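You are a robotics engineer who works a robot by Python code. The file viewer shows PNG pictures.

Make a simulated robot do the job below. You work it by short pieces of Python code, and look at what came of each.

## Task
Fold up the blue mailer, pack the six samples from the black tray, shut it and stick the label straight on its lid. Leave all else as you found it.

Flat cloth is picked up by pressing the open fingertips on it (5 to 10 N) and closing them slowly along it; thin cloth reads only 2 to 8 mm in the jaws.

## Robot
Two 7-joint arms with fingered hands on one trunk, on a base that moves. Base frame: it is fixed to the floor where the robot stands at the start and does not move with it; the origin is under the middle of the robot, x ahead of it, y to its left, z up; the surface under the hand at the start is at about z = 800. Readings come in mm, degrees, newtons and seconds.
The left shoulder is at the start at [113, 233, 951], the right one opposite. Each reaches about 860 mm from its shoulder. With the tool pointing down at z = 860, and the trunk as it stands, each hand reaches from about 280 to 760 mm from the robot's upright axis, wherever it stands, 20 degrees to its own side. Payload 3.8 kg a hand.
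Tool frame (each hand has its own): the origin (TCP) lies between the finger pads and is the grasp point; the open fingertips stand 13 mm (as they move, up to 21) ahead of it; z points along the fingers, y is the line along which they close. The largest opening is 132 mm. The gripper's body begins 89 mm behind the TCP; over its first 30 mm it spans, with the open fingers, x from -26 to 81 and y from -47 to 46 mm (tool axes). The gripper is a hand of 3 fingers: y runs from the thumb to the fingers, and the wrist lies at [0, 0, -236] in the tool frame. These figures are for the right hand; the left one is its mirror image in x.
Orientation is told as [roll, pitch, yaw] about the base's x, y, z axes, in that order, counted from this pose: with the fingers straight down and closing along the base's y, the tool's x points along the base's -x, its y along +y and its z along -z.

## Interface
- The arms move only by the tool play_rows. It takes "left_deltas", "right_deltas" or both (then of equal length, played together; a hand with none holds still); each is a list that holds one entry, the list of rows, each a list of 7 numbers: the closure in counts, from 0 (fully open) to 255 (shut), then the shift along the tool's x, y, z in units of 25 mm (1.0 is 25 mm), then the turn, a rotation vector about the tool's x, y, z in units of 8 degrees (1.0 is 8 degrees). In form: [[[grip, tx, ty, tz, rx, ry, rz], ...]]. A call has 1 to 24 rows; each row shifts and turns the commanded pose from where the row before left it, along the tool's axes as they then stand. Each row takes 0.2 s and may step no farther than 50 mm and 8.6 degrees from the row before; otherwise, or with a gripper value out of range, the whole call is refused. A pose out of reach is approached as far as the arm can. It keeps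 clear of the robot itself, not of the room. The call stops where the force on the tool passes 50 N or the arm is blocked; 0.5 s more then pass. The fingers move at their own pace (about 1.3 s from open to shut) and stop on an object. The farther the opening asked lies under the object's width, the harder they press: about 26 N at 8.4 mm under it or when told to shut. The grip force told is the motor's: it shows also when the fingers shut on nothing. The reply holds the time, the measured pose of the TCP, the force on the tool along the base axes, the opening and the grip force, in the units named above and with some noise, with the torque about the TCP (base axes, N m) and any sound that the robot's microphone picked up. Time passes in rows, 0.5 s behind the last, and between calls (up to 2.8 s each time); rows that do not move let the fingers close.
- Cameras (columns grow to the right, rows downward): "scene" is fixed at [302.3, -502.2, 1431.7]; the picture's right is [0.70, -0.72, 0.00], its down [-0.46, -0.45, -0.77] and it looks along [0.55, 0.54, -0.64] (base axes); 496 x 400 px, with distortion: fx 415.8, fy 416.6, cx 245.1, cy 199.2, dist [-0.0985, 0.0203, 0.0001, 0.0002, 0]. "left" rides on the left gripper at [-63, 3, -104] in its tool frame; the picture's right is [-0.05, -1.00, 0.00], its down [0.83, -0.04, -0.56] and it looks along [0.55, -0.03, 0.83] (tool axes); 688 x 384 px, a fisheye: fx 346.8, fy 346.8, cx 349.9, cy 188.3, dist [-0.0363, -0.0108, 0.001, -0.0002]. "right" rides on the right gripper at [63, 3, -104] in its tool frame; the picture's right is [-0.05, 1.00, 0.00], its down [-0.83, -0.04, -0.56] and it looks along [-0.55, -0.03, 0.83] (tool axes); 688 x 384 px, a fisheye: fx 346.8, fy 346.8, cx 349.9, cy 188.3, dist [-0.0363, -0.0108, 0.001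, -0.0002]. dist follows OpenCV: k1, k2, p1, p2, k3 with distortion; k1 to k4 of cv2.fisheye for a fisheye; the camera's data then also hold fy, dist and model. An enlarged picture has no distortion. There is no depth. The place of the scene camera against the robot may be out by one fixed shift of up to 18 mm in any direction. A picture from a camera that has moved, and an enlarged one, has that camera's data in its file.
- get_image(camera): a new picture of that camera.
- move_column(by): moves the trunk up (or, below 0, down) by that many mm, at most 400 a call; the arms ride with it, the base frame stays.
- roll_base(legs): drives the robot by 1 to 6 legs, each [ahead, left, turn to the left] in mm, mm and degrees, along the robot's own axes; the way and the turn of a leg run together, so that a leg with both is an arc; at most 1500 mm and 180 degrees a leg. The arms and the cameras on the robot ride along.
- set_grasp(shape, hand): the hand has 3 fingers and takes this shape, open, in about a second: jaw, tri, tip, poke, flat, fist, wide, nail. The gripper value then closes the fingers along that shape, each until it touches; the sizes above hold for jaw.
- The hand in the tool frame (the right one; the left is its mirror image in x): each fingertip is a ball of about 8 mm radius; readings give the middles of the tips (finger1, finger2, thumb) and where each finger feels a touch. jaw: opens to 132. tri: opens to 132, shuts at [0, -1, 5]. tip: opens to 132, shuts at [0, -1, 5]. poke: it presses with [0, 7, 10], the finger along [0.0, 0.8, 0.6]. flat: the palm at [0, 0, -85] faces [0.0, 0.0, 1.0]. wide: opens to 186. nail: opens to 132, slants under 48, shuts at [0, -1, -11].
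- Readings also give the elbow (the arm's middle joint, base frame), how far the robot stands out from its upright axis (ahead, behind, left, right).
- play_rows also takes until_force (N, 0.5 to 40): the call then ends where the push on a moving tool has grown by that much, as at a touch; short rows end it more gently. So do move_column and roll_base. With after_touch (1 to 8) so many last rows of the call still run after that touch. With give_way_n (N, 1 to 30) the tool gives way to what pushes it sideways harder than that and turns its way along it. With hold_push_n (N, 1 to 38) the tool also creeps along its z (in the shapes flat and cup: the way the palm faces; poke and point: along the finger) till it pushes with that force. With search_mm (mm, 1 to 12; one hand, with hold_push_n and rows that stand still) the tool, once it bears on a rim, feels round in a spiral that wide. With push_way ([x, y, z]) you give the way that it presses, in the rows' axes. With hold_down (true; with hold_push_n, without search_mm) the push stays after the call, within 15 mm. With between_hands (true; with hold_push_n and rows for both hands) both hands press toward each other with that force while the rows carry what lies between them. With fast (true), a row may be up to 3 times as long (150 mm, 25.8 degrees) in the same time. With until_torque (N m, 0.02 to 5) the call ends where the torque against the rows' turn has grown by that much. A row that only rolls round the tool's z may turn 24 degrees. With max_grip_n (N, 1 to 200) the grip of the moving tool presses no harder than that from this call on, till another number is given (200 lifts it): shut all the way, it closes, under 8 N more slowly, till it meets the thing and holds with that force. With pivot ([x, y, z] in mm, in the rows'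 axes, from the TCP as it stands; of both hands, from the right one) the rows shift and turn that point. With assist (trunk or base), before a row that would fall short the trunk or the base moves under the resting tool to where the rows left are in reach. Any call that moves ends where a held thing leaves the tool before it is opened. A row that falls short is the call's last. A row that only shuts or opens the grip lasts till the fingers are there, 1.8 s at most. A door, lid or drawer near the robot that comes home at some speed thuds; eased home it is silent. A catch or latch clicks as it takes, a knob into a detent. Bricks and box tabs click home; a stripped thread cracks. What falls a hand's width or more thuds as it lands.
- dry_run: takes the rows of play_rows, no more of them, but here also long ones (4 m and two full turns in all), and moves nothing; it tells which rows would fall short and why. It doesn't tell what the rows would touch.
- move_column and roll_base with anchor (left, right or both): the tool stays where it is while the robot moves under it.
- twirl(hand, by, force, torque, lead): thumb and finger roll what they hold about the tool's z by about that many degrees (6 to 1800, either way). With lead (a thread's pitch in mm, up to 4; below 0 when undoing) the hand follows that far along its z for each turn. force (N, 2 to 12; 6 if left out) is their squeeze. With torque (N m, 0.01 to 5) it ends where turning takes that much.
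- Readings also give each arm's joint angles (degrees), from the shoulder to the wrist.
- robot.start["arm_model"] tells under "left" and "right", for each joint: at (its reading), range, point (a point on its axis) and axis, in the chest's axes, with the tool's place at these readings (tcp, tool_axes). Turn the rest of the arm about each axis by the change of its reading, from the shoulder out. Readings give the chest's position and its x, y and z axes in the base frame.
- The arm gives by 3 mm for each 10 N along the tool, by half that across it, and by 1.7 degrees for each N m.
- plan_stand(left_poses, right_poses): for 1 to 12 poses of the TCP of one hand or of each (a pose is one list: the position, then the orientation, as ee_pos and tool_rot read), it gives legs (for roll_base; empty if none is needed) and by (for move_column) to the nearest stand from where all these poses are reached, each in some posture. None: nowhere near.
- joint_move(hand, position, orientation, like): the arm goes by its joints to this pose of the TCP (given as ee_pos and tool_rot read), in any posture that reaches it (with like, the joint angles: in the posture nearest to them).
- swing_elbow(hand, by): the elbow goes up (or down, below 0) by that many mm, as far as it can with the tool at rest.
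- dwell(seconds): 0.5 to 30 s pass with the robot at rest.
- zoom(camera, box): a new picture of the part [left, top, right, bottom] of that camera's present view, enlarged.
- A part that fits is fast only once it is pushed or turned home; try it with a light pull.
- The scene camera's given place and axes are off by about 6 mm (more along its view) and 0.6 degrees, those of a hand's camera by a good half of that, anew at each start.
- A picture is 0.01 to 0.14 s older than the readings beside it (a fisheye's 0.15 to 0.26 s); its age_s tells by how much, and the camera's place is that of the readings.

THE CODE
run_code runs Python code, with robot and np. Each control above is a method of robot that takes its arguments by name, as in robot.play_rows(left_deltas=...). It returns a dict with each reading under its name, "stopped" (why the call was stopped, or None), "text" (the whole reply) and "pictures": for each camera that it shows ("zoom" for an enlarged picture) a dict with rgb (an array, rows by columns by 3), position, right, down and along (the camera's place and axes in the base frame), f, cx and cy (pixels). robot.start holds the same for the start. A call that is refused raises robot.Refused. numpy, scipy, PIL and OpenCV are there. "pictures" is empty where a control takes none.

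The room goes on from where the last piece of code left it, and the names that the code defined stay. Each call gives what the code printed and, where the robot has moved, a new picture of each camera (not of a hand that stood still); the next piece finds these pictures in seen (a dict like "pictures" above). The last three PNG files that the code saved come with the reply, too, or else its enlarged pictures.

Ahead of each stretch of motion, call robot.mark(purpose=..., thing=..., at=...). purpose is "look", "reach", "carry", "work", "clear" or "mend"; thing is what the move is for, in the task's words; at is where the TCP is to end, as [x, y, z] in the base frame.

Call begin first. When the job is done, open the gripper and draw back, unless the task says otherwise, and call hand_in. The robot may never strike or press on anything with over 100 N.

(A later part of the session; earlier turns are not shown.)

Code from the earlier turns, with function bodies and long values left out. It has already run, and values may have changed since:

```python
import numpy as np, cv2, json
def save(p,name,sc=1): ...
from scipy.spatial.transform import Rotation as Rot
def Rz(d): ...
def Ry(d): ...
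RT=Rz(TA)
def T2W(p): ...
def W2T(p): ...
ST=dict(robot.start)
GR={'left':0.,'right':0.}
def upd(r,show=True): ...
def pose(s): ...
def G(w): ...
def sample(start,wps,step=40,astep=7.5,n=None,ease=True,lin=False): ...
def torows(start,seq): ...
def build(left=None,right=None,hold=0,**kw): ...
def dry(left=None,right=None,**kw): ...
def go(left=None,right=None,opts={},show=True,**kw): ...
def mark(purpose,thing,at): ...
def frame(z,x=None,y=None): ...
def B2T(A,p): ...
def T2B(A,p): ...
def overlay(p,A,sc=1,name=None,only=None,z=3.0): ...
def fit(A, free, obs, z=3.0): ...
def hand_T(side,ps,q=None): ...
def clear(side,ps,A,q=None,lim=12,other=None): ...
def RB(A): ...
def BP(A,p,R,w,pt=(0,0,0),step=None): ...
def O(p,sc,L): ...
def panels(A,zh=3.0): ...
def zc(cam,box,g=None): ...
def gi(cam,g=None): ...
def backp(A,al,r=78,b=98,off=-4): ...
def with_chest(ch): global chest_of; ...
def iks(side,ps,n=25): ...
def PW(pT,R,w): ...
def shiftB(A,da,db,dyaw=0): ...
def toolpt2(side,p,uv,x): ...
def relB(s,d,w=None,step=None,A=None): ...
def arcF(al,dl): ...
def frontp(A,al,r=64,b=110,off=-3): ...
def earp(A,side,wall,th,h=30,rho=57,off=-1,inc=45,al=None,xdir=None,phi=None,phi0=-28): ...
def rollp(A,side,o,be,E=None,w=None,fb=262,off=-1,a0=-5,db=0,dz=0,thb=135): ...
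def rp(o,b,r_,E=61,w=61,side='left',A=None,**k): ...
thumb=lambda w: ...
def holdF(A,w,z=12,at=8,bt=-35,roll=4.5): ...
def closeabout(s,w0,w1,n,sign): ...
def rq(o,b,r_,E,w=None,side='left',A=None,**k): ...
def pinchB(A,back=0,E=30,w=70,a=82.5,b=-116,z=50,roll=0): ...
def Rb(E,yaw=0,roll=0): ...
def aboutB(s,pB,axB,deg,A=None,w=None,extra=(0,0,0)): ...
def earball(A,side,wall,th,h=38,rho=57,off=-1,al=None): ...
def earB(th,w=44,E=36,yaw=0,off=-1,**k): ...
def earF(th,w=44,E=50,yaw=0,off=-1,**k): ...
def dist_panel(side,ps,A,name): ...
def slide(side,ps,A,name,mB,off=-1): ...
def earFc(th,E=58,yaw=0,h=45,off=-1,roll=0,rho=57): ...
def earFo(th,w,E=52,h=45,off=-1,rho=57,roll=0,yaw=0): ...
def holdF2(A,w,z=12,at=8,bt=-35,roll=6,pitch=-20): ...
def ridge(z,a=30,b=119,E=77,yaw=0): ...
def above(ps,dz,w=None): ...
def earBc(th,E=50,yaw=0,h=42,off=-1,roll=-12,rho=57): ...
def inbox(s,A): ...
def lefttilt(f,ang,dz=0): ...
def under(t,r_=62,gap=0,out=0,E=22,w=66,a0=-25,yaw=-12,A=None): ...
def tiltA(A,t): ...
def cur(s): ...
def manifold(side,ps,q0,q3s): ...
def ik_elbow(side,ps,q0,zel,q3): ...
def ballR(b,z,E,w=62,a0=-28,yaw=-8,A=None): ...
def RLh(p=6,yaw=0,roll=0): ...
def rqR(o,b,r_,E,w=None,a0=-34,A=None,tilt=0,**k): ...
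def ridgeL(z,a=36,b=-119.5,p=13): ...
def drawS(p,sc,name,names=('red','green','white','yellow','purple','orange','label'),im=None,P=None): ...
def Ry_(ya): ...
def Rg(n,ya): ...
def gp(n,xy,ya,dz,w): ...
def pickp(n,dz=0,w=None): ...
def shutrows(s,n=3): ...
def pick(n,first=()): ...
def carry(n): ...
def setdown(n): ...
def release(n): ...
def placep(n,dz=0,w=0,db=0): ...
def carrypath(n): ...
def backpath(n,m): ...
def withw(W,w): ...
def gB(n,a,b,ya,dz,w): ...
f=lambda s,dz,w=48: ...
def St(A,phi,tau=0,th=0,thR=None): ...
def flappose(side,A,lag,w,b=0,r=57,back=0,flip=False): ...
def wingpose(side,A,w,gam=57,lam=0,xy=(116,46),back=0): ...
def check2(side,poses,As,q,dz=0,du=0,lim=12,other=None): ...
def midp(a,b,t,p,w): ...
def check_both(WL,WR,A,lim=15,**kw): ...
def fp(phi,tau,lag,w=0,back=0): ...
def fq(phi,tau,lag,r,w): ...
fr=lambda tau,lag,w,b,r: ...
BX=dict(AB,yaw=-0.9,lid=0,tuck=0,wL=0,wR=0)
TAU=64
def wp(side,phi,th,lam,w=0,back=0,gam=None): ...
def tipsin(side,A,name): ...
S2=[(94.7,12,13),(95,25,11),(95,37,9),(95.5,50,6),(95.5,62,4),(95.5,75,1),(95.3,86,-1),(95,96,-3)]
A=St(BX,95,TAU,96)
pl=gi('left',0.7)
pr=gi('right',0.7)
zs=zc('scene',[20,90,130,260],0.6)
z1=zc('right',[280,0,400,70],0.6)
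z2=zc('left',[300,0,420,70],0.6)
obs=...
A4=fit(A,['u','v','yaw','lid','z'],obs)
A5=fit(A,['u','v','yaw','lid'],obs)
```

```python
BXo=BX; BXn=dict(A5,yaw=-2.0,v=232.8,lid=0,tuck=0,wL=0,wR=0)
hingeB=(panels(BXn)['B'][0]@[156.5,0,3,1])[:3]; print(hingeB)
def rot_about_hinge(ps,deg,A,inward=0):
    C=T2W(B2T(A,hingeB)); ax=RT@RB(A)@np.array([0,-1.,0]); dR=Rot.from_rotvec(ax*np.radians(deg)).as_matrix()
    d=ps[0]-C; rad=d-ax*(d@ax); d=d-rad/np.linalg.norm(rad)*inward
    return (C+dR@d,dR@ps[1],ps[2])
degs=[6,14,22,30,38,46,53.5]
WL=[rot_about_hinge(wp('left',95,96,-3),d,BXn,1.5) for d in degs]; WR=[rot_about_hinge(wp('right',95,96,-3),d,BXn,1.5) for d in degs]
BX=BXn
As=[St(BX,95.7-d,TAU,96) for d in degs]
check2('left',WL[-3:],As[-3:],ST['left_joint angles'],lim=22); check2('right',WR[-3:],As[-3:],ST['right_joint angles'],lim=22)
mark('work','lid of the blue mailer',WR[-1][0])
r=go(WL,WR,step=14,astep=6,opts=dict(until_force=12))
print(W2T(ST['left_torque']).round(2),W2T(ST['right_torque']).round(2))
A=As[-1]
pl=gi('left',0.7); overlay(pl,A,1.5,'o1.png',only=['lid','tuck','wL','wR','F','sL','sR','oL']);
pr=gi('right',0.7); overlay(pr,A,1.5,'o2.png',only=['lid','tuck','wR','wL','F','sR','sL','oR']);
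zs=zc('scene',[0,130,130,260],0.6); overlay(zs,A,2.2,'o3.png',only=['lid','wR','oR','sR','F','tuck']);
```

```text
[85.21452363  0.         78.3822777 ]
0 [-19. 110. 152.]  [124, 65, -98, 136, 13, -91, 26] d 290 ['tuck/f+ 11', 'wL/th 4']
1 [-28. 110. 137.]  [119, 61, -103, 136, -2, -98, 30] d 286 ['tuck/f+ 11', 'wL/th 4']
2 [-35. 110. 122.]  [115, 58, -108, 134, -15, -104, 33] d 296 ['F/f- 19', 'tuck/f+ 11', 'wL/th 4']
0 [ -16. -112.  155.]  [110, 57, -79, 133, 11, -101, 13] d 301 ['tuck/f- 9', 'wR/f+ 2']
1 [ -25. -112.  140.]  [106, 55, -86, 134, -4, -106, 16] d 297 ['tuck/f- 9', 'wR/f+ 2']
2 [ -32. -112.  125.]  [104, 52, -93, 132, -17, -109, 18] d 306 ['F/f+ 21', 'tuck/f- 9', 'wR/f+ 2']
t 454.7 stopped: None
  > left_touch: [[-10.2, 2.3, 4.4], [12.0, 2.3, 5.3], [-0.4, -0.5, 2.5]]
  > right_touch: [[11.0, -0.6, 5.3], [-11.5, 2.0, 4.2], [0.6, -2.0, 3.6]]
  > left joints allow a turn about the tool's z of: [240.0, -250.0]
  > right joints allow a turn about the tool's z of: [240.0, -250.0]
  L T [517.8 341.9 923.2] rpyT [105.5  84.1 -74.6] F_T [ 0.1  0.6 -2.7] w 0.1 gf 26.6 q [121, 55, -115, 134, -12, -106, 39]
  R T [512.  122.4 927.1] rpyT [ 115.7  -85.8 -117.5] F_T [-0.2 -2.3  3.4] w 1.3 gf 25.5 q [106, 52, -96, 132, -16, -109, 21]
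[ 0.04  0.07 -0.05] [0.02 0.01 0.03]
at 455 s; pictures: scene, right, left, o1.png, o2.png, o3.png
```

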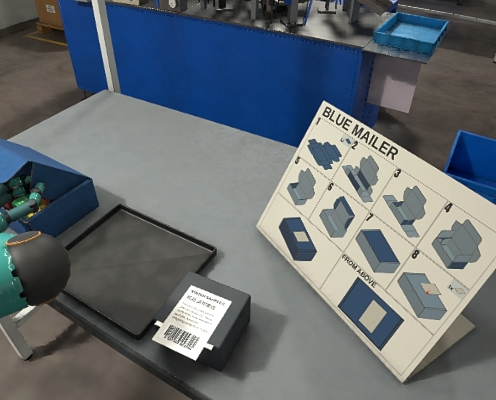

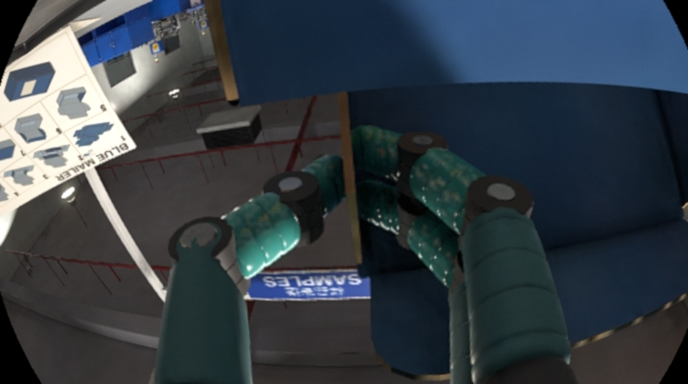

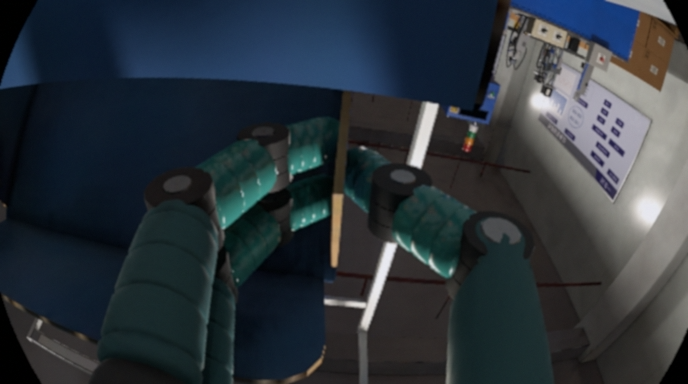

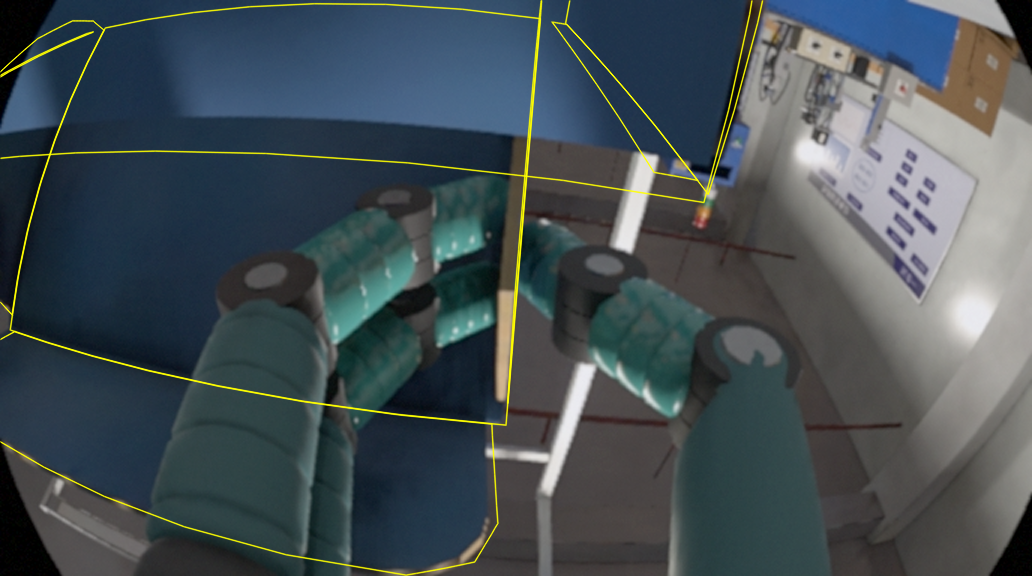

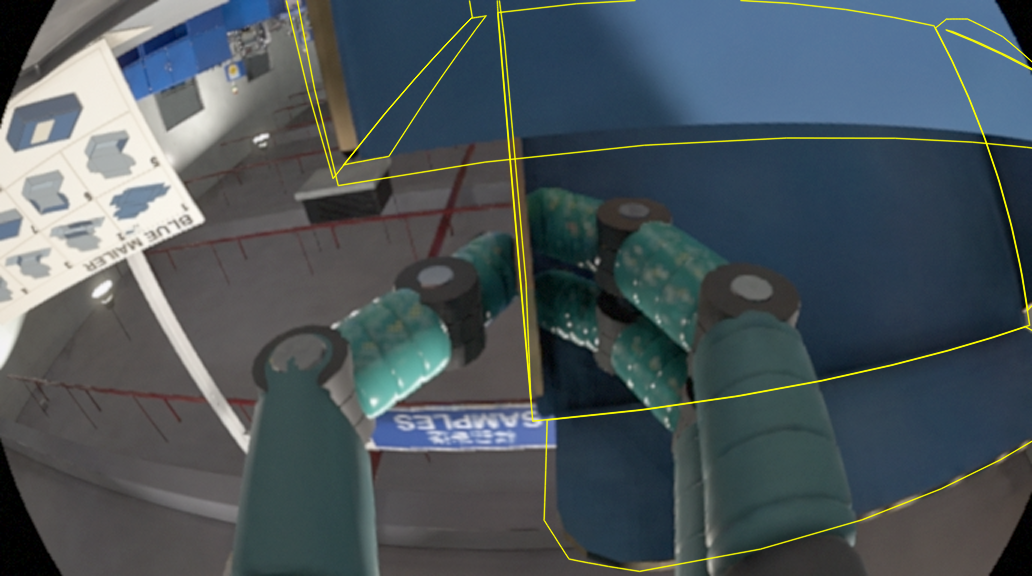

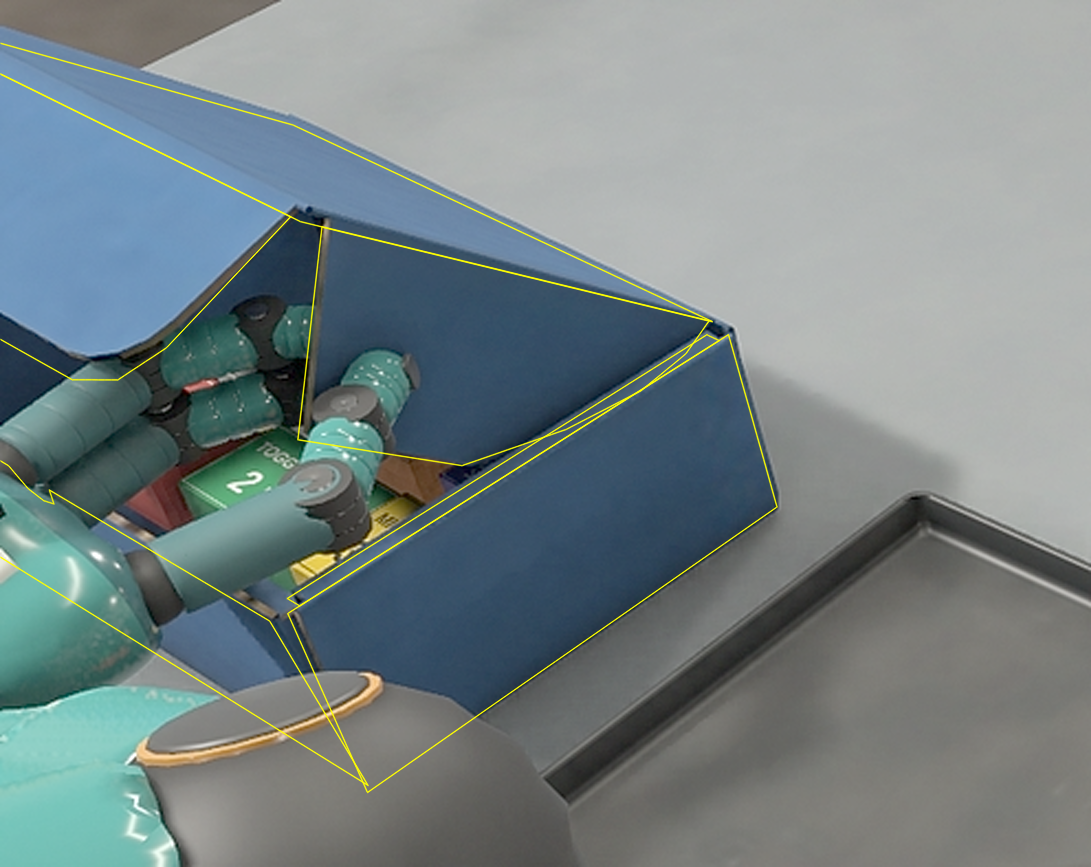

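```python
A=St(BX,43,59,90)
TIP={'left':np.array([[-12,4,4],[12,4,4],[0,-5,3.]]),'right':np.array([[12,4,4],[-12,4,4],[0,-5,3.]])}
def touchpose(side,A,panel,ab,R,gap=0,w=0):
    "closed tips on the outer face of a panel; R in box axes; tips' middle over flat point ab"
    M=panels(A)[panel][0]; n=-M[:3,2]; p=(M@[ab[0],ab[1],0,1])[:3]
    t=TIP[side]@R.T; c=t.mean(0); h=((t-c)@n).min()
    return BP(A,p+n*(8-h+gap)-c,R,w)
dB=np.array([0.08,0.45,0.89]); RBl=frame(-dB,x=[0.75,-0.66,0])
print(RBl.round(2))
Lc=touchpose('left',A,'lid',(156.5+88,25),RBl,gap=16)
P,R=pose('left'); l0=(P,R,G(24))
pB=T2B(BX,W2T(P))
WL=[(P-R[:,2]*30+T2W([0,5,0]),R,G(24)),midp(l0,Lc,0.06,pB+[-68,26,2],24),midp(l0,Lc,0.3,(-100,172,160),14),midp(l0,Lc,0.62,(-55,150,215),0),midp(l0,Lc,0.9,(10,75,200),0),Lc]
GR['left']=G(24); seq,rows=build(WL,None,step=36,astep=7.5)
check2('left',seq['left'],A,ST['left_joint angles'],lim=22,other=hand_T('right',cur('right'),ST['right_joint angles'])); dry(WL,step=36); GR['left']=255
for phi in (43,30,20,0):
    check2('left',[touchpose('left',St(BX,phi,95,88),'lid',(156.5+88,25),RBl)],St(BX,phi,95,88),[125,50,-80,70,100,-90,-80],lim=22)
```

```text
[[ 0.79 -0.6  -0.08]
 [-0.57 -0.69 -0.45]
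 [ 0.22  0.4  -0.89]]
0 [-53. 110. 122.]  [120, 54, -116, 137, -12, -110, 39] d 285 ['F/f- 21', 'tuck/f+ 18', 'wL/th 13']
1 [-91. 123. 123.]  [146, 35, -147, 144, 8, -115, 77] d 249 []
2 [-103.  140.  127.] IK 20/5 [144, 40, -147, 144, 2, -113, 71] d 249 []
3 [-102.  155.  137.] IK 40/5 [145, 62, -147, 144, -16, -90, 56] d 249 []
4 [-101.  168.  151.] IK 29/7 [163, 91, -147, 144, 2, -46, 30] d 249 []
5 [-100.  172.  164.] IK 15/5 [170, 96, -146, 144, 22, -40, 12] d 249 []
6 [-94. 169. 180.]  [170, 99, -138, 144, 39, -41, -2] d 249 []
7 [-82. 164. 197.]  [170, 98, -132, 136, 64, -38, -23] d 286 []
8 [-68. 157. 210.]  [170, 94, -129, 127, 88, -37, -44] d 329 []
9 [-54. 149. 215.]  [165, 89, -123, 118, 107, -40, -61] d 372 []
10 [-38. 135. 213.]  [159, 83, -118, 108, 121, -46, -74] d 414 []
11 [-20. 114. 210.]  [154, 75, -114, 96, 131, -53, -83] d 458 []
12 [ -1.  89. 204.]  [148, 66, -110, 83, 138, -61, -90] d 504 ['lid/f- 20', 'tuck/f- 20']
13 [ 17.  66. 196.]  [144, 56, -107, 68, 143, -70, -96] d 546 []
14 [ 37.  41. 178.]  [139, 46, -105, 52, 146, -78, -101] d 582 []
15 [ 46.  27. 168.]  [137, 39, -105, 41, 147, -84, -104] d 601 []
dry 16 rows: left hand would fall short: row 3, 4, 5, 6, 7, 8, 9, 10, 11, 12, 13, 14 (row 3: joint 4 at its end (1 is at the shoulder); short by 21.0 mm and 6.0 degrees; another posture of the arm reaches the last pose; with assist the robot looks for a place from which the rows are in reach)
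left fingertips at the last pose, as now bent (base frame): [[504.0, 388.0, 964.0], [525.0, 379.0, 969.0], [521.0, 395.0, 962.0]]
0 [ 35.  27. 156.]  [123, 42, -68, 49, 115, -91, -93] d 588 ['lid/f- 11']
0 [ 19.  27. 141.]  [120, 46, -68, 59, 115, -88, -89] d 570 ['lid/f- 15']
0 [  9.  27. 127.]  [119, 47, -69, 64, 115, -85, -87] d 558 ['lid/f- 17']
0 [-2. 27. 94.]  [115, 49, -69, 70, 114, -81, -85] d 543 ['lid/th 12']
at 455 s; pictures: scene
```

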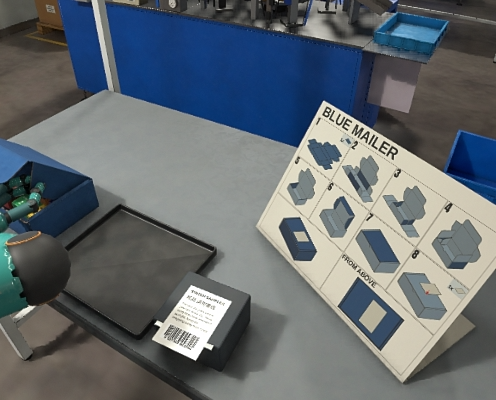

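```python
RB0=RB(BX).T@RT.T@R; print(RB0.round(2),pB.round())
def bp(p,z,x,w): return BP(BX,p,frame(z,x=x),w)
dB=np.array([0.02,0.45,0.89]); RBl=frame(-dB,x=[0.75,-0.66,0])
Lc=touchpose('left',A,'lid',(156.5+88,25),RBl,gap=16)
z0=RB0[:,2]; x0=RB0[:,0]
WL=[BP(BX,pB-z0*29+[0,3,0],RB0,22),BP(BX,pB+[-30,36,0],Rz(8)@RB0,18),BP(BX,pB+[-6,68,6],Rz(8)@Ry(7)@RB0,12),
    bp((-8,182,166),(0.9,0.02,-0.43),(0.43,-0.1,0.9),4),bp((4,148,203),(0.55,-0.22,-0.8),(0.8,-0.3,0.6),0),bp((22,82,200),(0.15,-0.4,-0.9),(0.8,-0.52,0.33),0),Lc]
GR['left']=G(24); seq,rows=build(WL,None,step=32,astep=7.5)
check2('left',seq['left'],A,ST['left_joint angles'],lim=22,other=hand_T('right',cur('right'),ST['right_joint angles'])); dry(WL,step=32); GR['left']=255
```

```text
[[-0.03  0.03  1.  ]
 [ 0.1  -0.99  0.03]
 [ 0.99  0.1   0.03]] [-35. 108. 122.]
0 [-55. 108. 122.]  [120, 54, -115, 137, -12, -110, 39] d 284 ['F/f- 21', 'tuck/f+ 18', 'wL/th 14']
1 [-67. 126. 122.]  [113, 56, -108, 139, -15, -115, 32] d 275 ['F/f- 22', 'tuck/f+ 20', 'wL/f- 21']
2 [-57. 160. 124.]  [113, 62, -107, 139, -10, -111, 33] d 272 ['tuck/f+ 18', 'wL/f- 18']
3 [-38. 177. 130.]  [117, 69, -105, 139, -2, -101, 31] d 273 ['tuck/f+ 19', 'wL/f- 18']
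4 [-26. 181. 140.]  [121, 74, -103, 139, 6, -90, 25] d 274 ['tuck/f+ 17', 'wL/f- 20']
5 [-17. 182. 152.]  [126, 78, -102, 137, 16, -79, 17] d 282 ['tuck/f+ 20']
6 [ -9. 182. 164.]  [131, 81, -101, 134, 28, -71, 6] d 296 ['lid/f+ 22']
7 [ -4. 180. 174.]  [135, 83, -100, 130, 41, -63, -4] d 315 []
8 [ -2. 174. 185.]  [139, 84, -99, 125, 55, -58, -17] d 338 []
9 [  0. 166. 195.]  [141, 83, -98, 119, 70, -56, -30] d 365 []
10 [  2. 156. 201.]  [142, 81, -96, 112, 84, -57, -43] d 394 []
11 [  5. 145. 203.]  [141, 78, -94, 105, 95, -59, -54] d 424 []
12 [  9. 130. 203.]  [139, 74, -91, 97, 105, -62, -65] d 454 ['lid/f- 20']
13 [ 14. 111. 202.]  [137, 69, -89, 89, 112, -66, -74] d 485 ['lid/f- 22']
14 [ 19.  90. 201.]  [135, 63, -87, 79, 119, -72, -82] d 518 []
15 [ 28.  68. 195.]  [133, 56, -86, 68, 123, -77, -88] d 546 []
16 [ 40.  41. 178.]  [131, 48, -85, 57, 126, -81, -93] d 573 []
17 [ 46.  27. 168.]  [130, 44, -84, 50, 127, -83, -96] d 588 []
dry 18 rows: every row is in reach
left fingertips at the last pose, as now bent (base frame): [[504.0, 388.0, 963.0], [526.0, 379.0, 969.0], [521.0, 396.0, 963.0]]
at 455 s; pictures: scene
```

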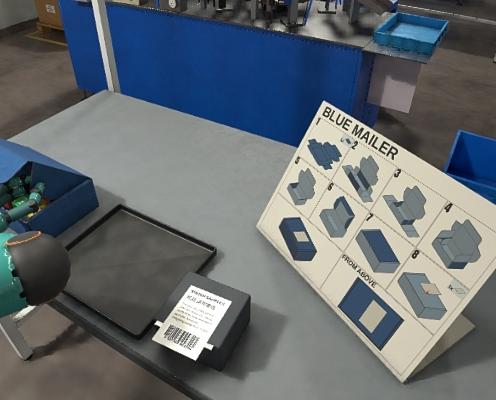

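```python
WL=[BP(BX,pB-z0*20+[0,4,0],RB0,22),BP(BX,pB-z0*37+[0,10,0],Rz(1)@RB0,18),BP(BX,pB+[-36,40,0],Rz(7)@RB0,14),BP(BX,pB+[-8,68,6],Rz(8)@Ry(7)@RB0,10)]+WL[3:]
GR['left']=G(24); seq,rows=build(WL,None,step=30,astep=7.5)
for ps in seq['left'][:7]: print(T2B(BX,W2T(ps[0])).round(),clear('left',ps,St(BX,43,59,87),None,16))
dry(WL,step=30); GR['left']=255
Pr,Rr=pose('right'); print(T2B(BX,W2T(Pr)).round(1),T2B(BX,W2T(WR[-1][0])).round(1))
```

```text
[-49. 110. 122.] ['wL/thtip 1', 'wL/th 9']
[-73. 120. 122.] ['wL/f-tip 13']
[-70. 151. 123.] ['wL/f-tip 11']
[-47. 174. 127.] []
[-33. 179. 134.] []
[-22. 181. 146.] []
[-13. 182. 158.] []
dry 19 rows: every row is in reach
left fingertips at the last pose, as now bent (base frame): [[504.0, 388.0, 963.0], [526.0, 379.0, 969.0], [521.0, 396.0, 963.0]]
[ -33.1 -111.7  126.4] [ -32.3 -111.5  125.1]
at 455 s; pictures: scene
```

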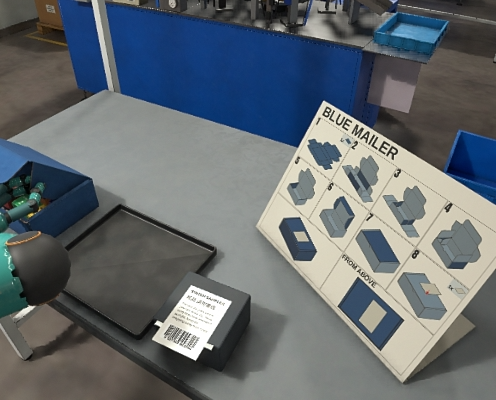

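```python
axw=[-np.cos(np.radians(43)),0,np.sin(np.radians(43))]
c=[aboutB('right',(85,-114,78.4),axw,d) for d in (6,-6)]; Rr1=min(c,key=lambda p:T2B(BX,W2T(p[0]))[1]); Rr1=(Rr1[0]+T2W([0,0,-0.5]),Rr1[1],255); print(T2B(BX,W2T(Rr1[0])).round(1))
mark('clear','left wing of the blue mailer',WL[2][0])
P,R=pose('left')
rl=torows(cur('left'),[(P+T2W([0,2,0]),R,G(24)),(P+T2W([0,4,0]),R,G(24))]); rr_=torows(cur('right'),sample(cur('right'),[Rr1],n=2))
r=upd(robot.play_rows(left_deltas=[rl],right_deltas=[rr_])); GR['left']=G(24)
if ST['left_gripper_width']>15:
    mark('reach','lid of the blue mailer',Lc[0])
    r=go(left=WL,step=30,astep=7.5)
    pl=gi('left',0.7); overlay(pl,A,1.5,'o1.png',only=['lid','tuck','wL','F','sL','oL']);
    zs=zc('scene',[0,130,130,260],0.6); overlay(zs,A,2.2,'o3.png',only=['lid','wR','oR','sR','F','tuck']);
```

```text
[ -33.1 -116.4  125.9]
t 455.6 stopped: None
  > right_touch: [[11.1, 0.8, 4.1], [-11.5, 1.4, 4.0], [-0.2, -2.0, 2.2]]
  > left joints allow a turn about the tool's z of: [240.0, -250.0]
  > right joints allow a turn about the tool's z of: [250.0, -240.0]
  L T [516.2 346.9 924.1] rpyT [107.1  84.  -73.2] F_T [-0.5 -0.8  0.9] w 17.8 gf 0.0 q [121, 56, -115, 134, -12, -106, 39]
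  R T [510.9 118.7 927.5] rpyT [-156.1  -88.3  158.5] F_T [-0.   1.1  2. ] w 1.3 gf 26.6 q [107, 56, -98, 134, -18, -103, 19]
t 460.0 stopped: None
  > right_touch: [[11.0, 1.3, 3.9], [-12.1, 0.6, 3.7], [-0.3, -2.0, 2.4]]
  > left joints allow a turn about the tool's z of: [80.0, -280.0]
  L T [595.9 258.8 968.1] rpyT [ 22.3  14.9 142.8] F_T [0.9 0.1 0. ] w 0.0 gf 26.6 q [133, 44, -92, 50, 133, -81, -98]
  R T [511.4 118.1 927.2] rpyT [-148.6  -88.2  150.9] F_T [-1.6  0.3  1.8] w 1.2 gf 26.5 q [108, 56, -98, 135, -18, -104, 19]
at 460 s; pictures: scene, right, left, o1.png, o3.png
```

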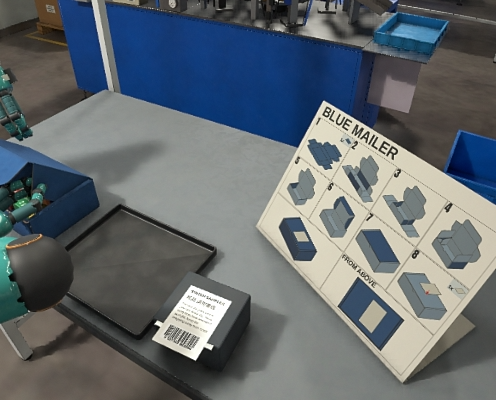

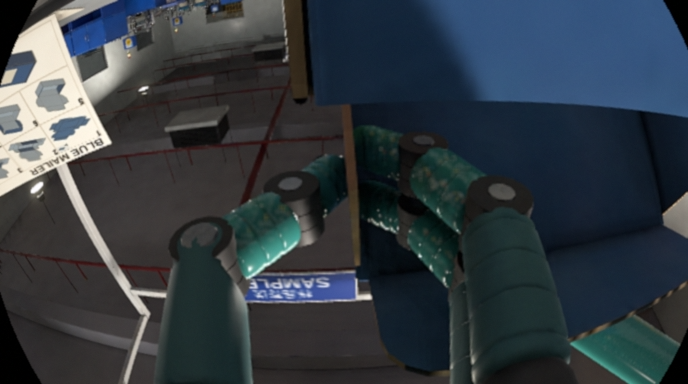

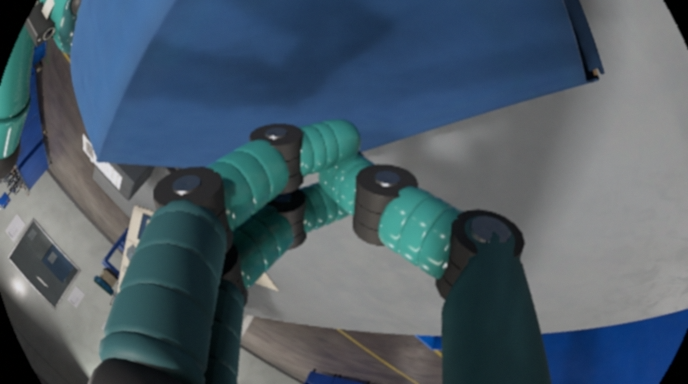

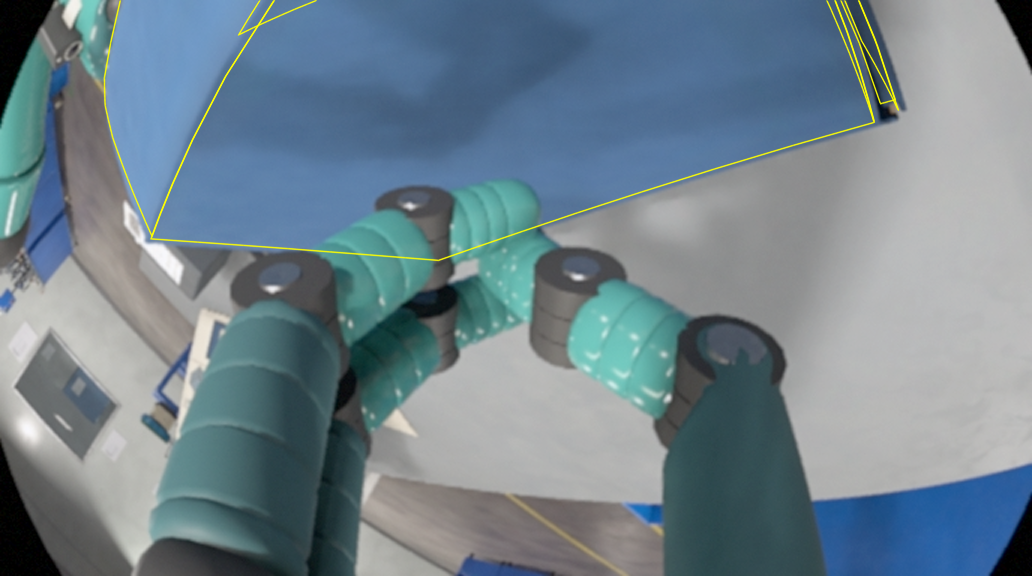

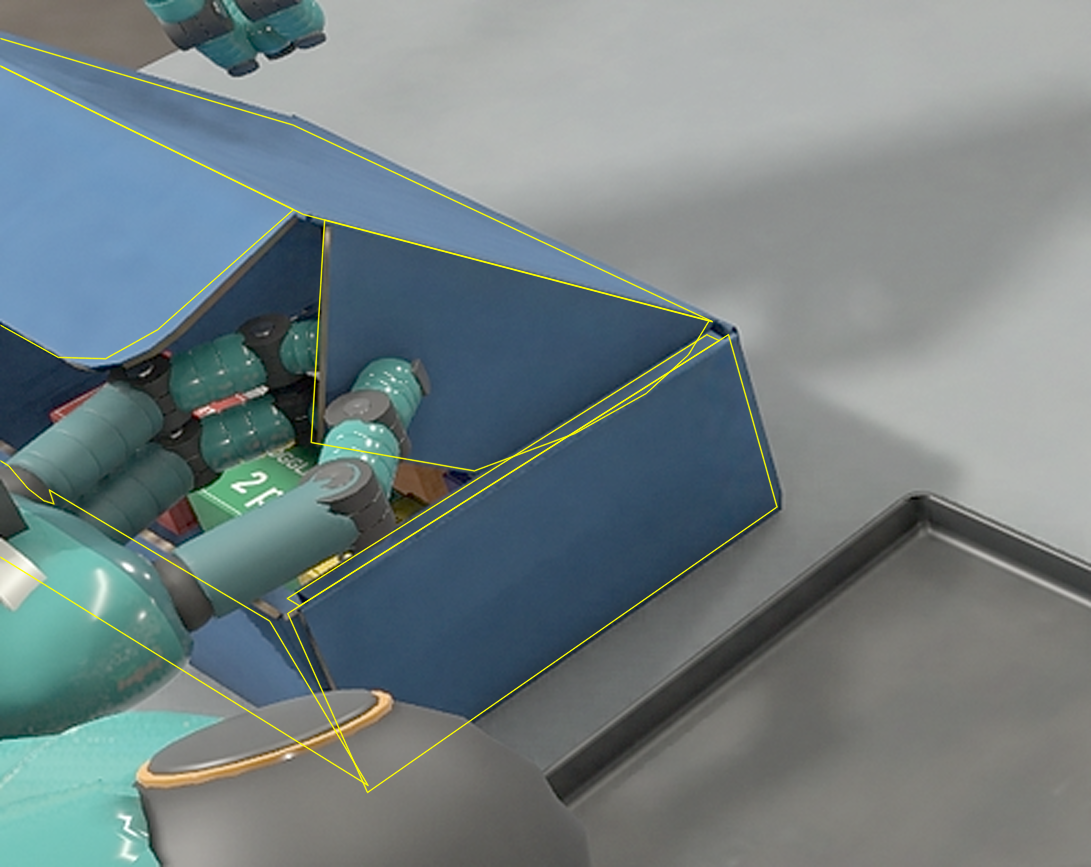

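```python
TIP['left']=np.array(ST['left_fingertips'],float); TIP['right']=TIP['left']*[-1,1,1]; print(TIP['left'])
A=St(BX,42.6,61,88)
Lt=touchpose('left',A,'lid',(156.5+88,25),RBl,gap=-5)
mark('reach','lid of the blue mailer',Lt[0])
r=go(left=[Lt],step=4,ease=False,opts=dict(until_force=2.5))
def gapof(side,A,panel):
    P,R=pose(side); M=panels(A)[panel][0]; L=np.array([(T2B(A,W2T(P+R@np.array(t)))-M[:3,3])@M[:3,:3] for t in ST[side+'_fingertips']]); i=L[:,2].argmax(); return (-L[i,2]-8).round(1),L[i,:2].round(1)
print(gapof('left',A,'lid'))
```

```text
[[-11.7   2.2   3.4]
 [ 12.7   1.8   2.5]
 [ -0.5  -1.2   0.2]]
t 461.9 stopped: stopped in row 6 (left hand): the force on the tool changed by as much as was asked; the commanded pose now lies on the row's line, as far along as the tool got
  > right_touch: [[10.4, 0.8, 3.9], [-11.2, 1.5, 4.0], [-0.2, -2.1, 3.4]]
  > left joints allow a turn about the tool's z of: [80.0, -280.0]
  > stopped in row 6 (left hand): the force on the tool changed by as much as was asked; the commanded pose now lies on the row's line, as far along as the tool got
  L T [583.5 257.8 953.4] rpyT [ 22.5  15.4 143. ] F_T [-0.9  0.2  0. ] w 0.0 gf 25.8 q [132, 47, -91, 57, 132, -78, -95]
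  R T [511.4 118.  927. ] rpyT [-148.8  -88.2  151. ] F_T [-1.6  0.9  1.2] w 1.2 gf 25.9 q [107, 56, -98, 135, -18, -104, 19]
(np.float64(-2.4), array([249. ,  29.6]))
at 462 s; pictures: scene, left
```

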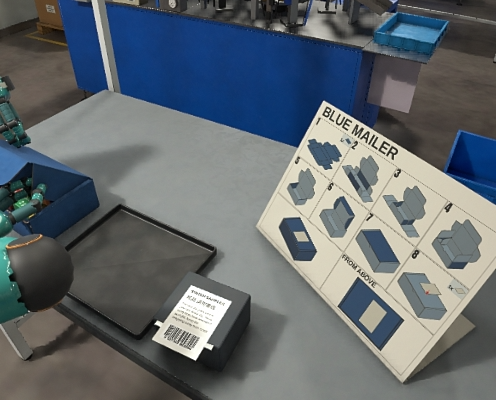

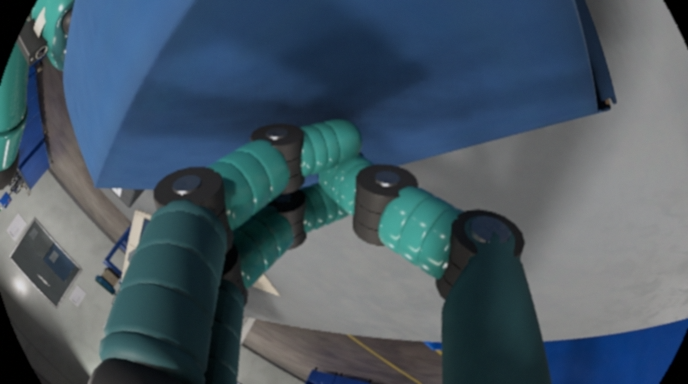

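```python
def RAr(p): return frame([np.cos(np.radians(p)),0,-np.sin(np.radians(p))],x=[0,-1,0])
BA=0
Apre=touchpose('right',A,'tuck',(315+55,BA),RAr(48),gap=12)
P,R=pose('right'); pB=T2B(BX,W2T(P)); RB0=RB(BX).T@RT.T@R; z0=RB0[:,2]; print(pB.round(),RB0.round(2),T2B(BX,W2T(Apre[0])).round())
r0=(P,R,G(22))
WR=[BP(BX,pB-z0*20+[0,-1,0],RB0,22),BP(BX,pB-z0*40+[0,4,1],Rz(-3)@Ry(3)@RB0,18),
    bp((-100,-85,131),(0.96,-0.17,-0.2),(-0.2,-0.12,-0.97),10),bp((-122,-60,150),(0.88,-0.2,-0.42),(-0.42,-0.4,-0.8),4),
    bp((-122,-35,180),(0.78,-0.13,-0.6),(-0.45,-0.75,-0.45),0),bp((-108,-12,194),(0.7,-0.05,-0.71),(-0.15,-0.97,-0.1),0),Apre]
GR['right']=G(22); seq,rows=build(None,WR,step=30,astep=7.5)
oth=hand_T('left',cur('left'),ST['left_joint angles'])
check2('right',seq['right'],A,ST['right_joint angles'],lim=20,other=oth)
print([ [x for x in clear('right',ps,A,None,14) if 'tip' in x] for ps in seq['right']])
dry(None,WR,step=30); GR['right']=255
```

```text
[ -34. -116.  126.] [[ 0.03 -0.07  1.  ]
 [-0.01  1.    0.07]
 [-1.   -0.02  0.03]] [-92.  -0. 194.]
0 [ -48. -119.  126.]  [107, 56, -99, 137, -19, -106, 18] d 282 ['tuck/f- 15', 'wR/f+ 14']
1 [ -76. -114.  126.]  [101, 52, -90, 141, -16, -115, 10] d 265 ['tuck/f- 14']
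2 [ -90. -102.  128.]  [76, 36, -60, 139, -29, -115, -26] d 271 ['tuck/f- 15']
3 [-99. -87. 131.]  [68, 19, -49, 135, -41, -115, -49] d 291 ['tuck/f- 15']
4 [-108.  -77.  135.]  [65, 9, -44, 134, -46, -115, -64] d 296 ['tuck/f- 17']
5 [-116.  -69.  141.]  [63, 0, -40, 133, -51, -115, -79] d 300 []
6 [-121.  -63.  147.]  [63, -8, -36, 132, -55, -115, -93] d 309 []
7 [-122.  -56.  154.]  [64, -14, -32, 130, -57, -115, -104] d 316 []
8 [-123.  -50.  162.]  [66, -19, -29, 129, -58, -115, -114] d 321 []
9 [-123.  -44.  170.]  [68, -23, -25, 128, -60, -115, -124] d 327 []
10 [-123.  -39.  177.] IK 5/3 [69, -23, -24, 127, -58, -115, -131] d 330 []
11 [-122.  -33.  182.] IK 9/6 [70, -23, -24, 126, -57, -115, -137] d 333 []
12 [-120.  -28.  186.] IK 12/7 [71, -23, -22, 126, -55, -115, -143] d 335 []
13 [-117.  -23.  190.] IK 14/9 [72, -23, -21, 125, -53, -115, -150] d 338 []
14 [-113.  -18.  193.] IK 16/10 [73, -23, -20, 124, -51, -115, -156] d 343 []
15 [-108.  -12.  194.] IK 18/11 [74, -23, -18, 122, -49, -115, -162] d 351 []
16 [-98.  -4. 194.] IK 19/11 [76, -23, -15, 120, -45, -115, -168] d 361 []
17 [-92.  -0. 194.] IK 19/11 [78, -23, -13, 119, -43, -115, -171] d 368 []
[['wR/f-tip 8'], [], [], [], ['tuck/f-tip 13'], ['tuck/f-tip 11'], ['tuck/f-tip 10'], ['tuck/f-tip 8'], ['tuck/f-tip 8'], ['tuck/f-tip 10'], ['tuck/f-tip 13'], [], [], [], [], [], [], ['tuck/f+tip 12']]
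dry 18 rows: right hand would fall short: row 11, 12, 13, 14, 15, 16 (row 11: joint 2, 6 at its end (1 is at the shoulder); short by 9.0 mm and 7.0 degrees; another posture of the arm reaches the last pose; with assist the robot looks for a place from which the rows are in reach)
right fingertips at the last pose, as now bent (base frame): [[391.0, 323.0, 987.0], [385.0, 346.0, 988.0], [397.0, 337.0, 998.0]]
at 462 s; pictures: scene
```

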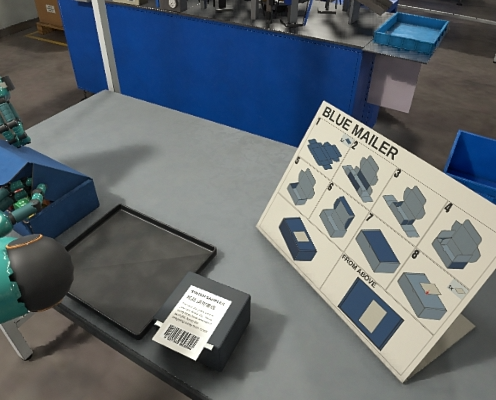

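```python
def RAr(p,yaw=10): return Rz(yaw)@frame([np.cos(np.radians(p)),0,-np.sin(np.radians(p))],x=[0,-1,0])
Apre=touchpose('right',A,'tuck',(315+55,BA),RAr(48),gap=12)
def mid(a,b,t,p,w,Rx_=np.eye(3)):
    o=midp(a,b,t,p,w); return (o[0],RT@Rx_@RT.T@o[1],o[2])
WR=[BP(BX,pB-z0*20+[0,0,0],RB0,22),BP(BX,pB-z0*37+[0,-5,0],Rz(-3)@RB0,18),BP(BX,pB+[-38,-34,0],Rz(-9)@RB0,14),BP(BX,pB+[-24,-58,8],Rz(-10)@Ry(8)@RB0,8),
    mid(r0,Apre,0.33,(-56,-172,166),2,Rz(-8)@Ry(10)),mid(r0,Apre,0.58,(-66,-140,200),0,Rz(-4)@Ry(14)),mid(r0,Apre,0.84,(-82,-65,204),0,Ry(6)),Apre]
GR['right']=G(22); seq,rows=build(None,WR,step=30,astep=7.5)
q=check2('right',seq['right'],A,ST['right_joint angles'],lim=20,other=oth)
print([ [x for x in clear('right',ps,A,None,14) if 'tip' in x] for ps in seq['right']])
dry(None,WR,step=30); GR['right']=255
```

```text
0 [ -48. -117.  126.]  [107, 56, -99, 137, -19, -107, 18] d 283 ['tuck/f- 15', 'wR/th 15']
1 [ -71. -129.  125.]  [102, 54, -94, 140, -21, -115, 12] d 269 ['tuck/f- 19']
2 [ -68. -159.  128.]  [94, 56, -83, 142, -21, -115, 6] d 261 []
3 [ -57. -174.  136.]  [95, 62, -77, 143, -8, -110, 5] d 252 ['tuck/f- 20']
4 [ -57. -174.  142.]  [60, 42, -33, 144, -17, -98, -41] d 249 []
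5 [ -57. -174.  149.] IK 1/0 [48, -3, -6, 144, -21, -85, -98] d 249 []
6 [ -56. -173.  155.] IK 4/1 [53, -7, 0, 144, -18, -91, -110] d 249 []
7 [ -56. -172.  162.] IK 2/0 [58, 2, 0, 144, -10, -102, -110] d 249 []
8 [ -56. -171.  170.]  [63, 4, 3, 143, -5, -110, -115] d 252 []
9 [ -58. -166.  180.]  [69, 25, -3, 142, 15, -115, -97] d 261 []
10 [ -61. -157.  190.]  [75, 37, -8, 139, 31, -115, -87] d 274 []
11 [ -64. -146.  198.]  [81, 43, -12, 136, 41, -115, -85] d 289 []
12 [ -68. -134.  201.]  [86, 45, -15, 133, 47, -115, -87] d 300 []
13 [ -72. -116.  202.]  [90, 45, -20, 132, 49, -115, -90] d 308 []
14 [-76. -95. 203.]  [94, 44, -25, 130, 51, -115, -92] d 317 []
15 [-81. -71. 204.]  [99, 43, -30, 127, 53, -115, -95] d 329 []
16 [-85. -46. 203.]  [105, 41, -37, 124, 54, -115, -97] d 342 []
17 [-90. -16. 198.]  [110, 38, -44, 121, 54, -115, -98] d 359 []
18 [-92.  -0. 195.]  [113, 35, -47, 118, 54, -115, -99] d 369 []
[['wR/thtip 9'], ['wR/f+tip 5'], [], [], [], [], [], [], [], [], [], [], [], [], ['tuck/f+tip 13'], [], [], ['tuck/f+tip 14'], ['tuck/f+tip 12']]
dry 19 rows: right hand would fall short: row 6, 7, 8, 9, 10, 11, 12 (row 6: joint 4 at its end (1 is at the shoulder); short by 5.0 mm and 6.0 degrees; another posture of the arm reaches the last pose; with assist the robot looks for a place from which the rows are in reach)
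right fingertips at the last pose, as now bent (base frame): [[392.0, 324.0, 987.0], [383.0, 346.0, 988.0], [396.0, 338.0, 998.0]]
at 462 s; pictures: scene
```

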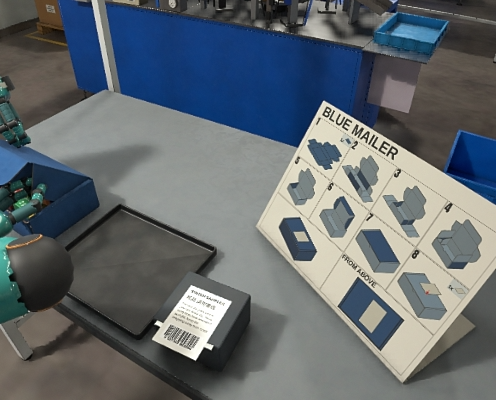

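```python
def RAr(p,yaw=28):
    z=Rz(yaw)@np.array([np.cos(np.radians(p)),0,-np.sin(np.radians(p))]); return frame(z,x=[0.15,-1,0])
Apre=touchpose('right',A,'tuck',(315+55,BA),RAr(47),gap=12)
WR=[BP(BX,pB-z0*20+[0,1,0],RB0,22),BP(BX,pB-z0*39+[0,-2,0],Rz(-2)@RB0,18),BP(BX,pB+[-38,-32,0],Rz(-8)@RB0,14),BP(BX,pB+[-8,-60,5],Rz(-10)@Ry(6)@RB0,8),
    bp((-12,-178,166),(0.88,0.0,-0.47),(-0.47,-0.2,-0.86),2),bp((-28,-150,212),(0.62,0.2,-0.76),(-0.5,-0.62,-0.57),0),bp((-68,-72,210),(0.6,0.3,-0.74),(-0.05,-0.92,-0.4),0),Apre]
GR['right']=G(22); seq,rows=build(None,WR,step=30,astep=7.5)
q=check2('right',seq['right'],A,ST['right_joint angles'],lim=20,other=oth)
print([ [x for x in clear('right',ps,A,None,14) if 'tip' in x] for ps in seq['right']])
dry(None,WR,step=30); GR['right']=255
ST2=[(41,70,53,46),(38.5,82,49,45),(35.5,93,46,45),(32,102,43,45),(27,104,41,45),(21,103,39,45)]
for phi,tau,r_,p in ST2:
    Ai=St(BX,phi,tau,88); a=touchpose('right',Ai,'tuck',(315+r_,BA),RAr(p)); b=touchpose('left',Ai,'lid',(156.5+88,25),RBl)
    q=check2('right',[a],Ai,q,lim=16,other=hand_T('left',b,ST['left_joint angles'])); print('     ',clear('right',a,Ai,None,12))
```

```text
0 [ -48. -116.  126.]  [107, 56, -99, 137, -19, -107, 18] d 283 ['tuck/f- 15', 'wR/th 15']
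1 [ -73. -125.  125.]  [105, 53, -98, 140, -20, -115, 15] d 267 ['tuck/f- 18']
2 [ -69. -154.  127.]  [95, 56, -87, 141, -22, -115, 7] d 264 []
3 [ -44. -175.  131.]  [96, 62, -82, 140, -13, -109, 9] d 269 []
4 [ -31. -178.  137.]  [99, 65, -78, 140, -1, -103, 6] d 269 ['tuck/f- 18']
5 [ -21. -179.  147.]  [102, 69, -74, 139, 12, -96, 1] d 273 ['tuck/f- 17']
6 [ -14. -179.  157.]  [106, 72, -70, 137, 25, -91, -5] d 284 ['tuck/f- 18']
7 [ -12. -178.  167.]  [110, 74, -68, 134, 36, -87, -12] d 297 []
8 [ -13. -175.  179.]  [112, 76, -66, 132, 45, -82, -21] d 306 []
9 [ -16. -170.  191.]  [115, 78, -65, 130, 54, -79, -31] d 318 []
10 [ -20. -164.  202.]  [117, 78, -64, 126, 63, -78, -41] d 333 []
11 [ -24. -156.  210.]  [119, 77, -63, 123, 71, -78, -50] d 350 []
12 [ -29. -148.  212.]  [121, 76, -62, 120, 76, -79, -58] d 362 []
13 [ -36. -135.  212.]  [121, 75, -63, 121, 76, -78, -64] d 356 []
14 [ -46. -118.  211.]  [122, 73, -63, 123, 75, -78, -68] d 350 []
15 [-56. -98. 211.]  [123, 71, -64, 124, 75, -78, -72] d 346 []
16 [-66. -78. 210.]  [124, 69, -64, 124, 75, -78, -77] d 344 []
17 [-74. -58. 209.]  [126, 66, -65, 124, 74, -78, -81] d 342 []
18 [-82. -36. 205.]  [127, 62, -67, 124, 72, -79, -85] d 342 []
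19 [-89. -13. 200.]  [128, 58, -68, 124, 70, -80, -89] d 345 []
20 [-93.  -1. 197.]  [129, 56, -69, 123, 70, -80, -91] d 347 []
[['wR/thtip 8'], ['wR/f+tip 9'], [], [], [], [], [], [], [], [], [], [], [], [], [], ['tuck/f+tip 13'], [], [], [], ['tuck/f+tip 13'], ['tuck/f+tip 12']]
dry 21 rows: every row is in reach
right fingertips at the last pose, as now bent (base frame): [[393.0, 325.0, 987.0], [381.0, 345.0, 992.0], [396.0, 338.0, 1000.0]]
0 [-89.  -1. 173.]  [126, 56, -71, 125, 64, -78, -89] d 339 ['tuck/f+ 13']
      ['tuck/f+tip 0']
0 [-86.  -1. 157.]  [124, 56, -72, 126, 61, -77, -88] d 334 []
      ['tuck/f+tip 0']
0 [-83.  -1. 142.]  [123, 55, -74, 126, 58, -77, -87] d 334 []
      ['tuck/f+tip 0']
0 [-79.  -1. 129.]  [121, 55, -75, 126, 56, -76, -87] d 335 ['tuck/th 12']
      ['tuck/f+tip 0', 'tuck/th 12']
0 [-81.  -1. 116.]  [120, 55, -76, 127, 54, -76, -86] d 332 ['lid/th 15', 'tuck/th 9']
      ['tuck/f+tip 0', 'tuck/th 9']
0 [-84.  -1. 101.]  [118, 54, -77, 127, 51, -76, -84] d 328 ['F/f+ 14', 'lid/th 11', 'tuck/th 6']
      ['F/f+tip 9', 'lid/th 11', 'tuck/f+tip 0', 'tuck/th 6']
at 462 s; pictures: scene
```

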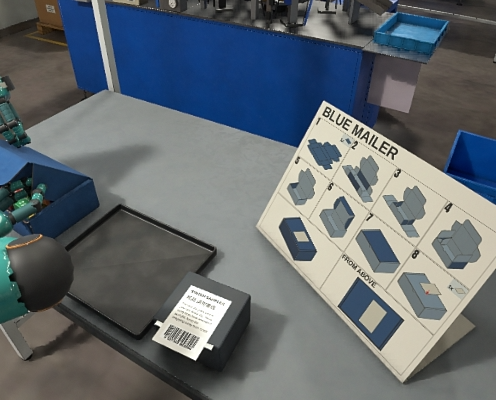

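```python
mark('clear','right wing of the blue mailer',WR[2][0])
upd(robot.play_rows(right_deltas=[[[G(22),0,0,0,0,0,0]]]),False); GR['right']=G(22); print(ST['right_gripper_width'],ST.get('left_contact_force'))
mark('reach','tuck flap of the blue mailer',Apre[0])
r=go(right=WR,step=30,astep=7.5)
pl=gi('left',0.7); overlay(pl,A,1.5,'o1.png',only=['lid','tuck','wL','F','sL','oL']);
pr=gi('right',0.7); overlay(pr,A,1.5,'o2.png',only=['lid','tuck','wR','F','sR','oR']);
zs=zc('scene',[0,130,130,260],0.6); overlay(zs,A,2.2,'o3.png',only=['lid','wR','oR','sR','F','tuck']);
```

```text
21.7 [0.7, 0.1, -0.3]
t 467.8 stopped: None
  > right joints allow a turn about the tool's z of: [280.0, -80.0]
  L T [583.9 257.5 953.8] rpyT [ 22.5  15.4 143. ] F_T [1.2 0.1 2.8] w 0.0 gf 25.6 q [132, 47, -91, 57, 132, -77, -95]
  R T [456.6 235.1 997.1] rpyT [-41.8  -9.8 105.2] F_T [-0.1  0.   0. ] w 0.0 gf 26.5 q [129, 56, -70, 124, 69, -80, -91]
at 468 s; pictures: scene, right, o1.png, o2.png, o3.png
```

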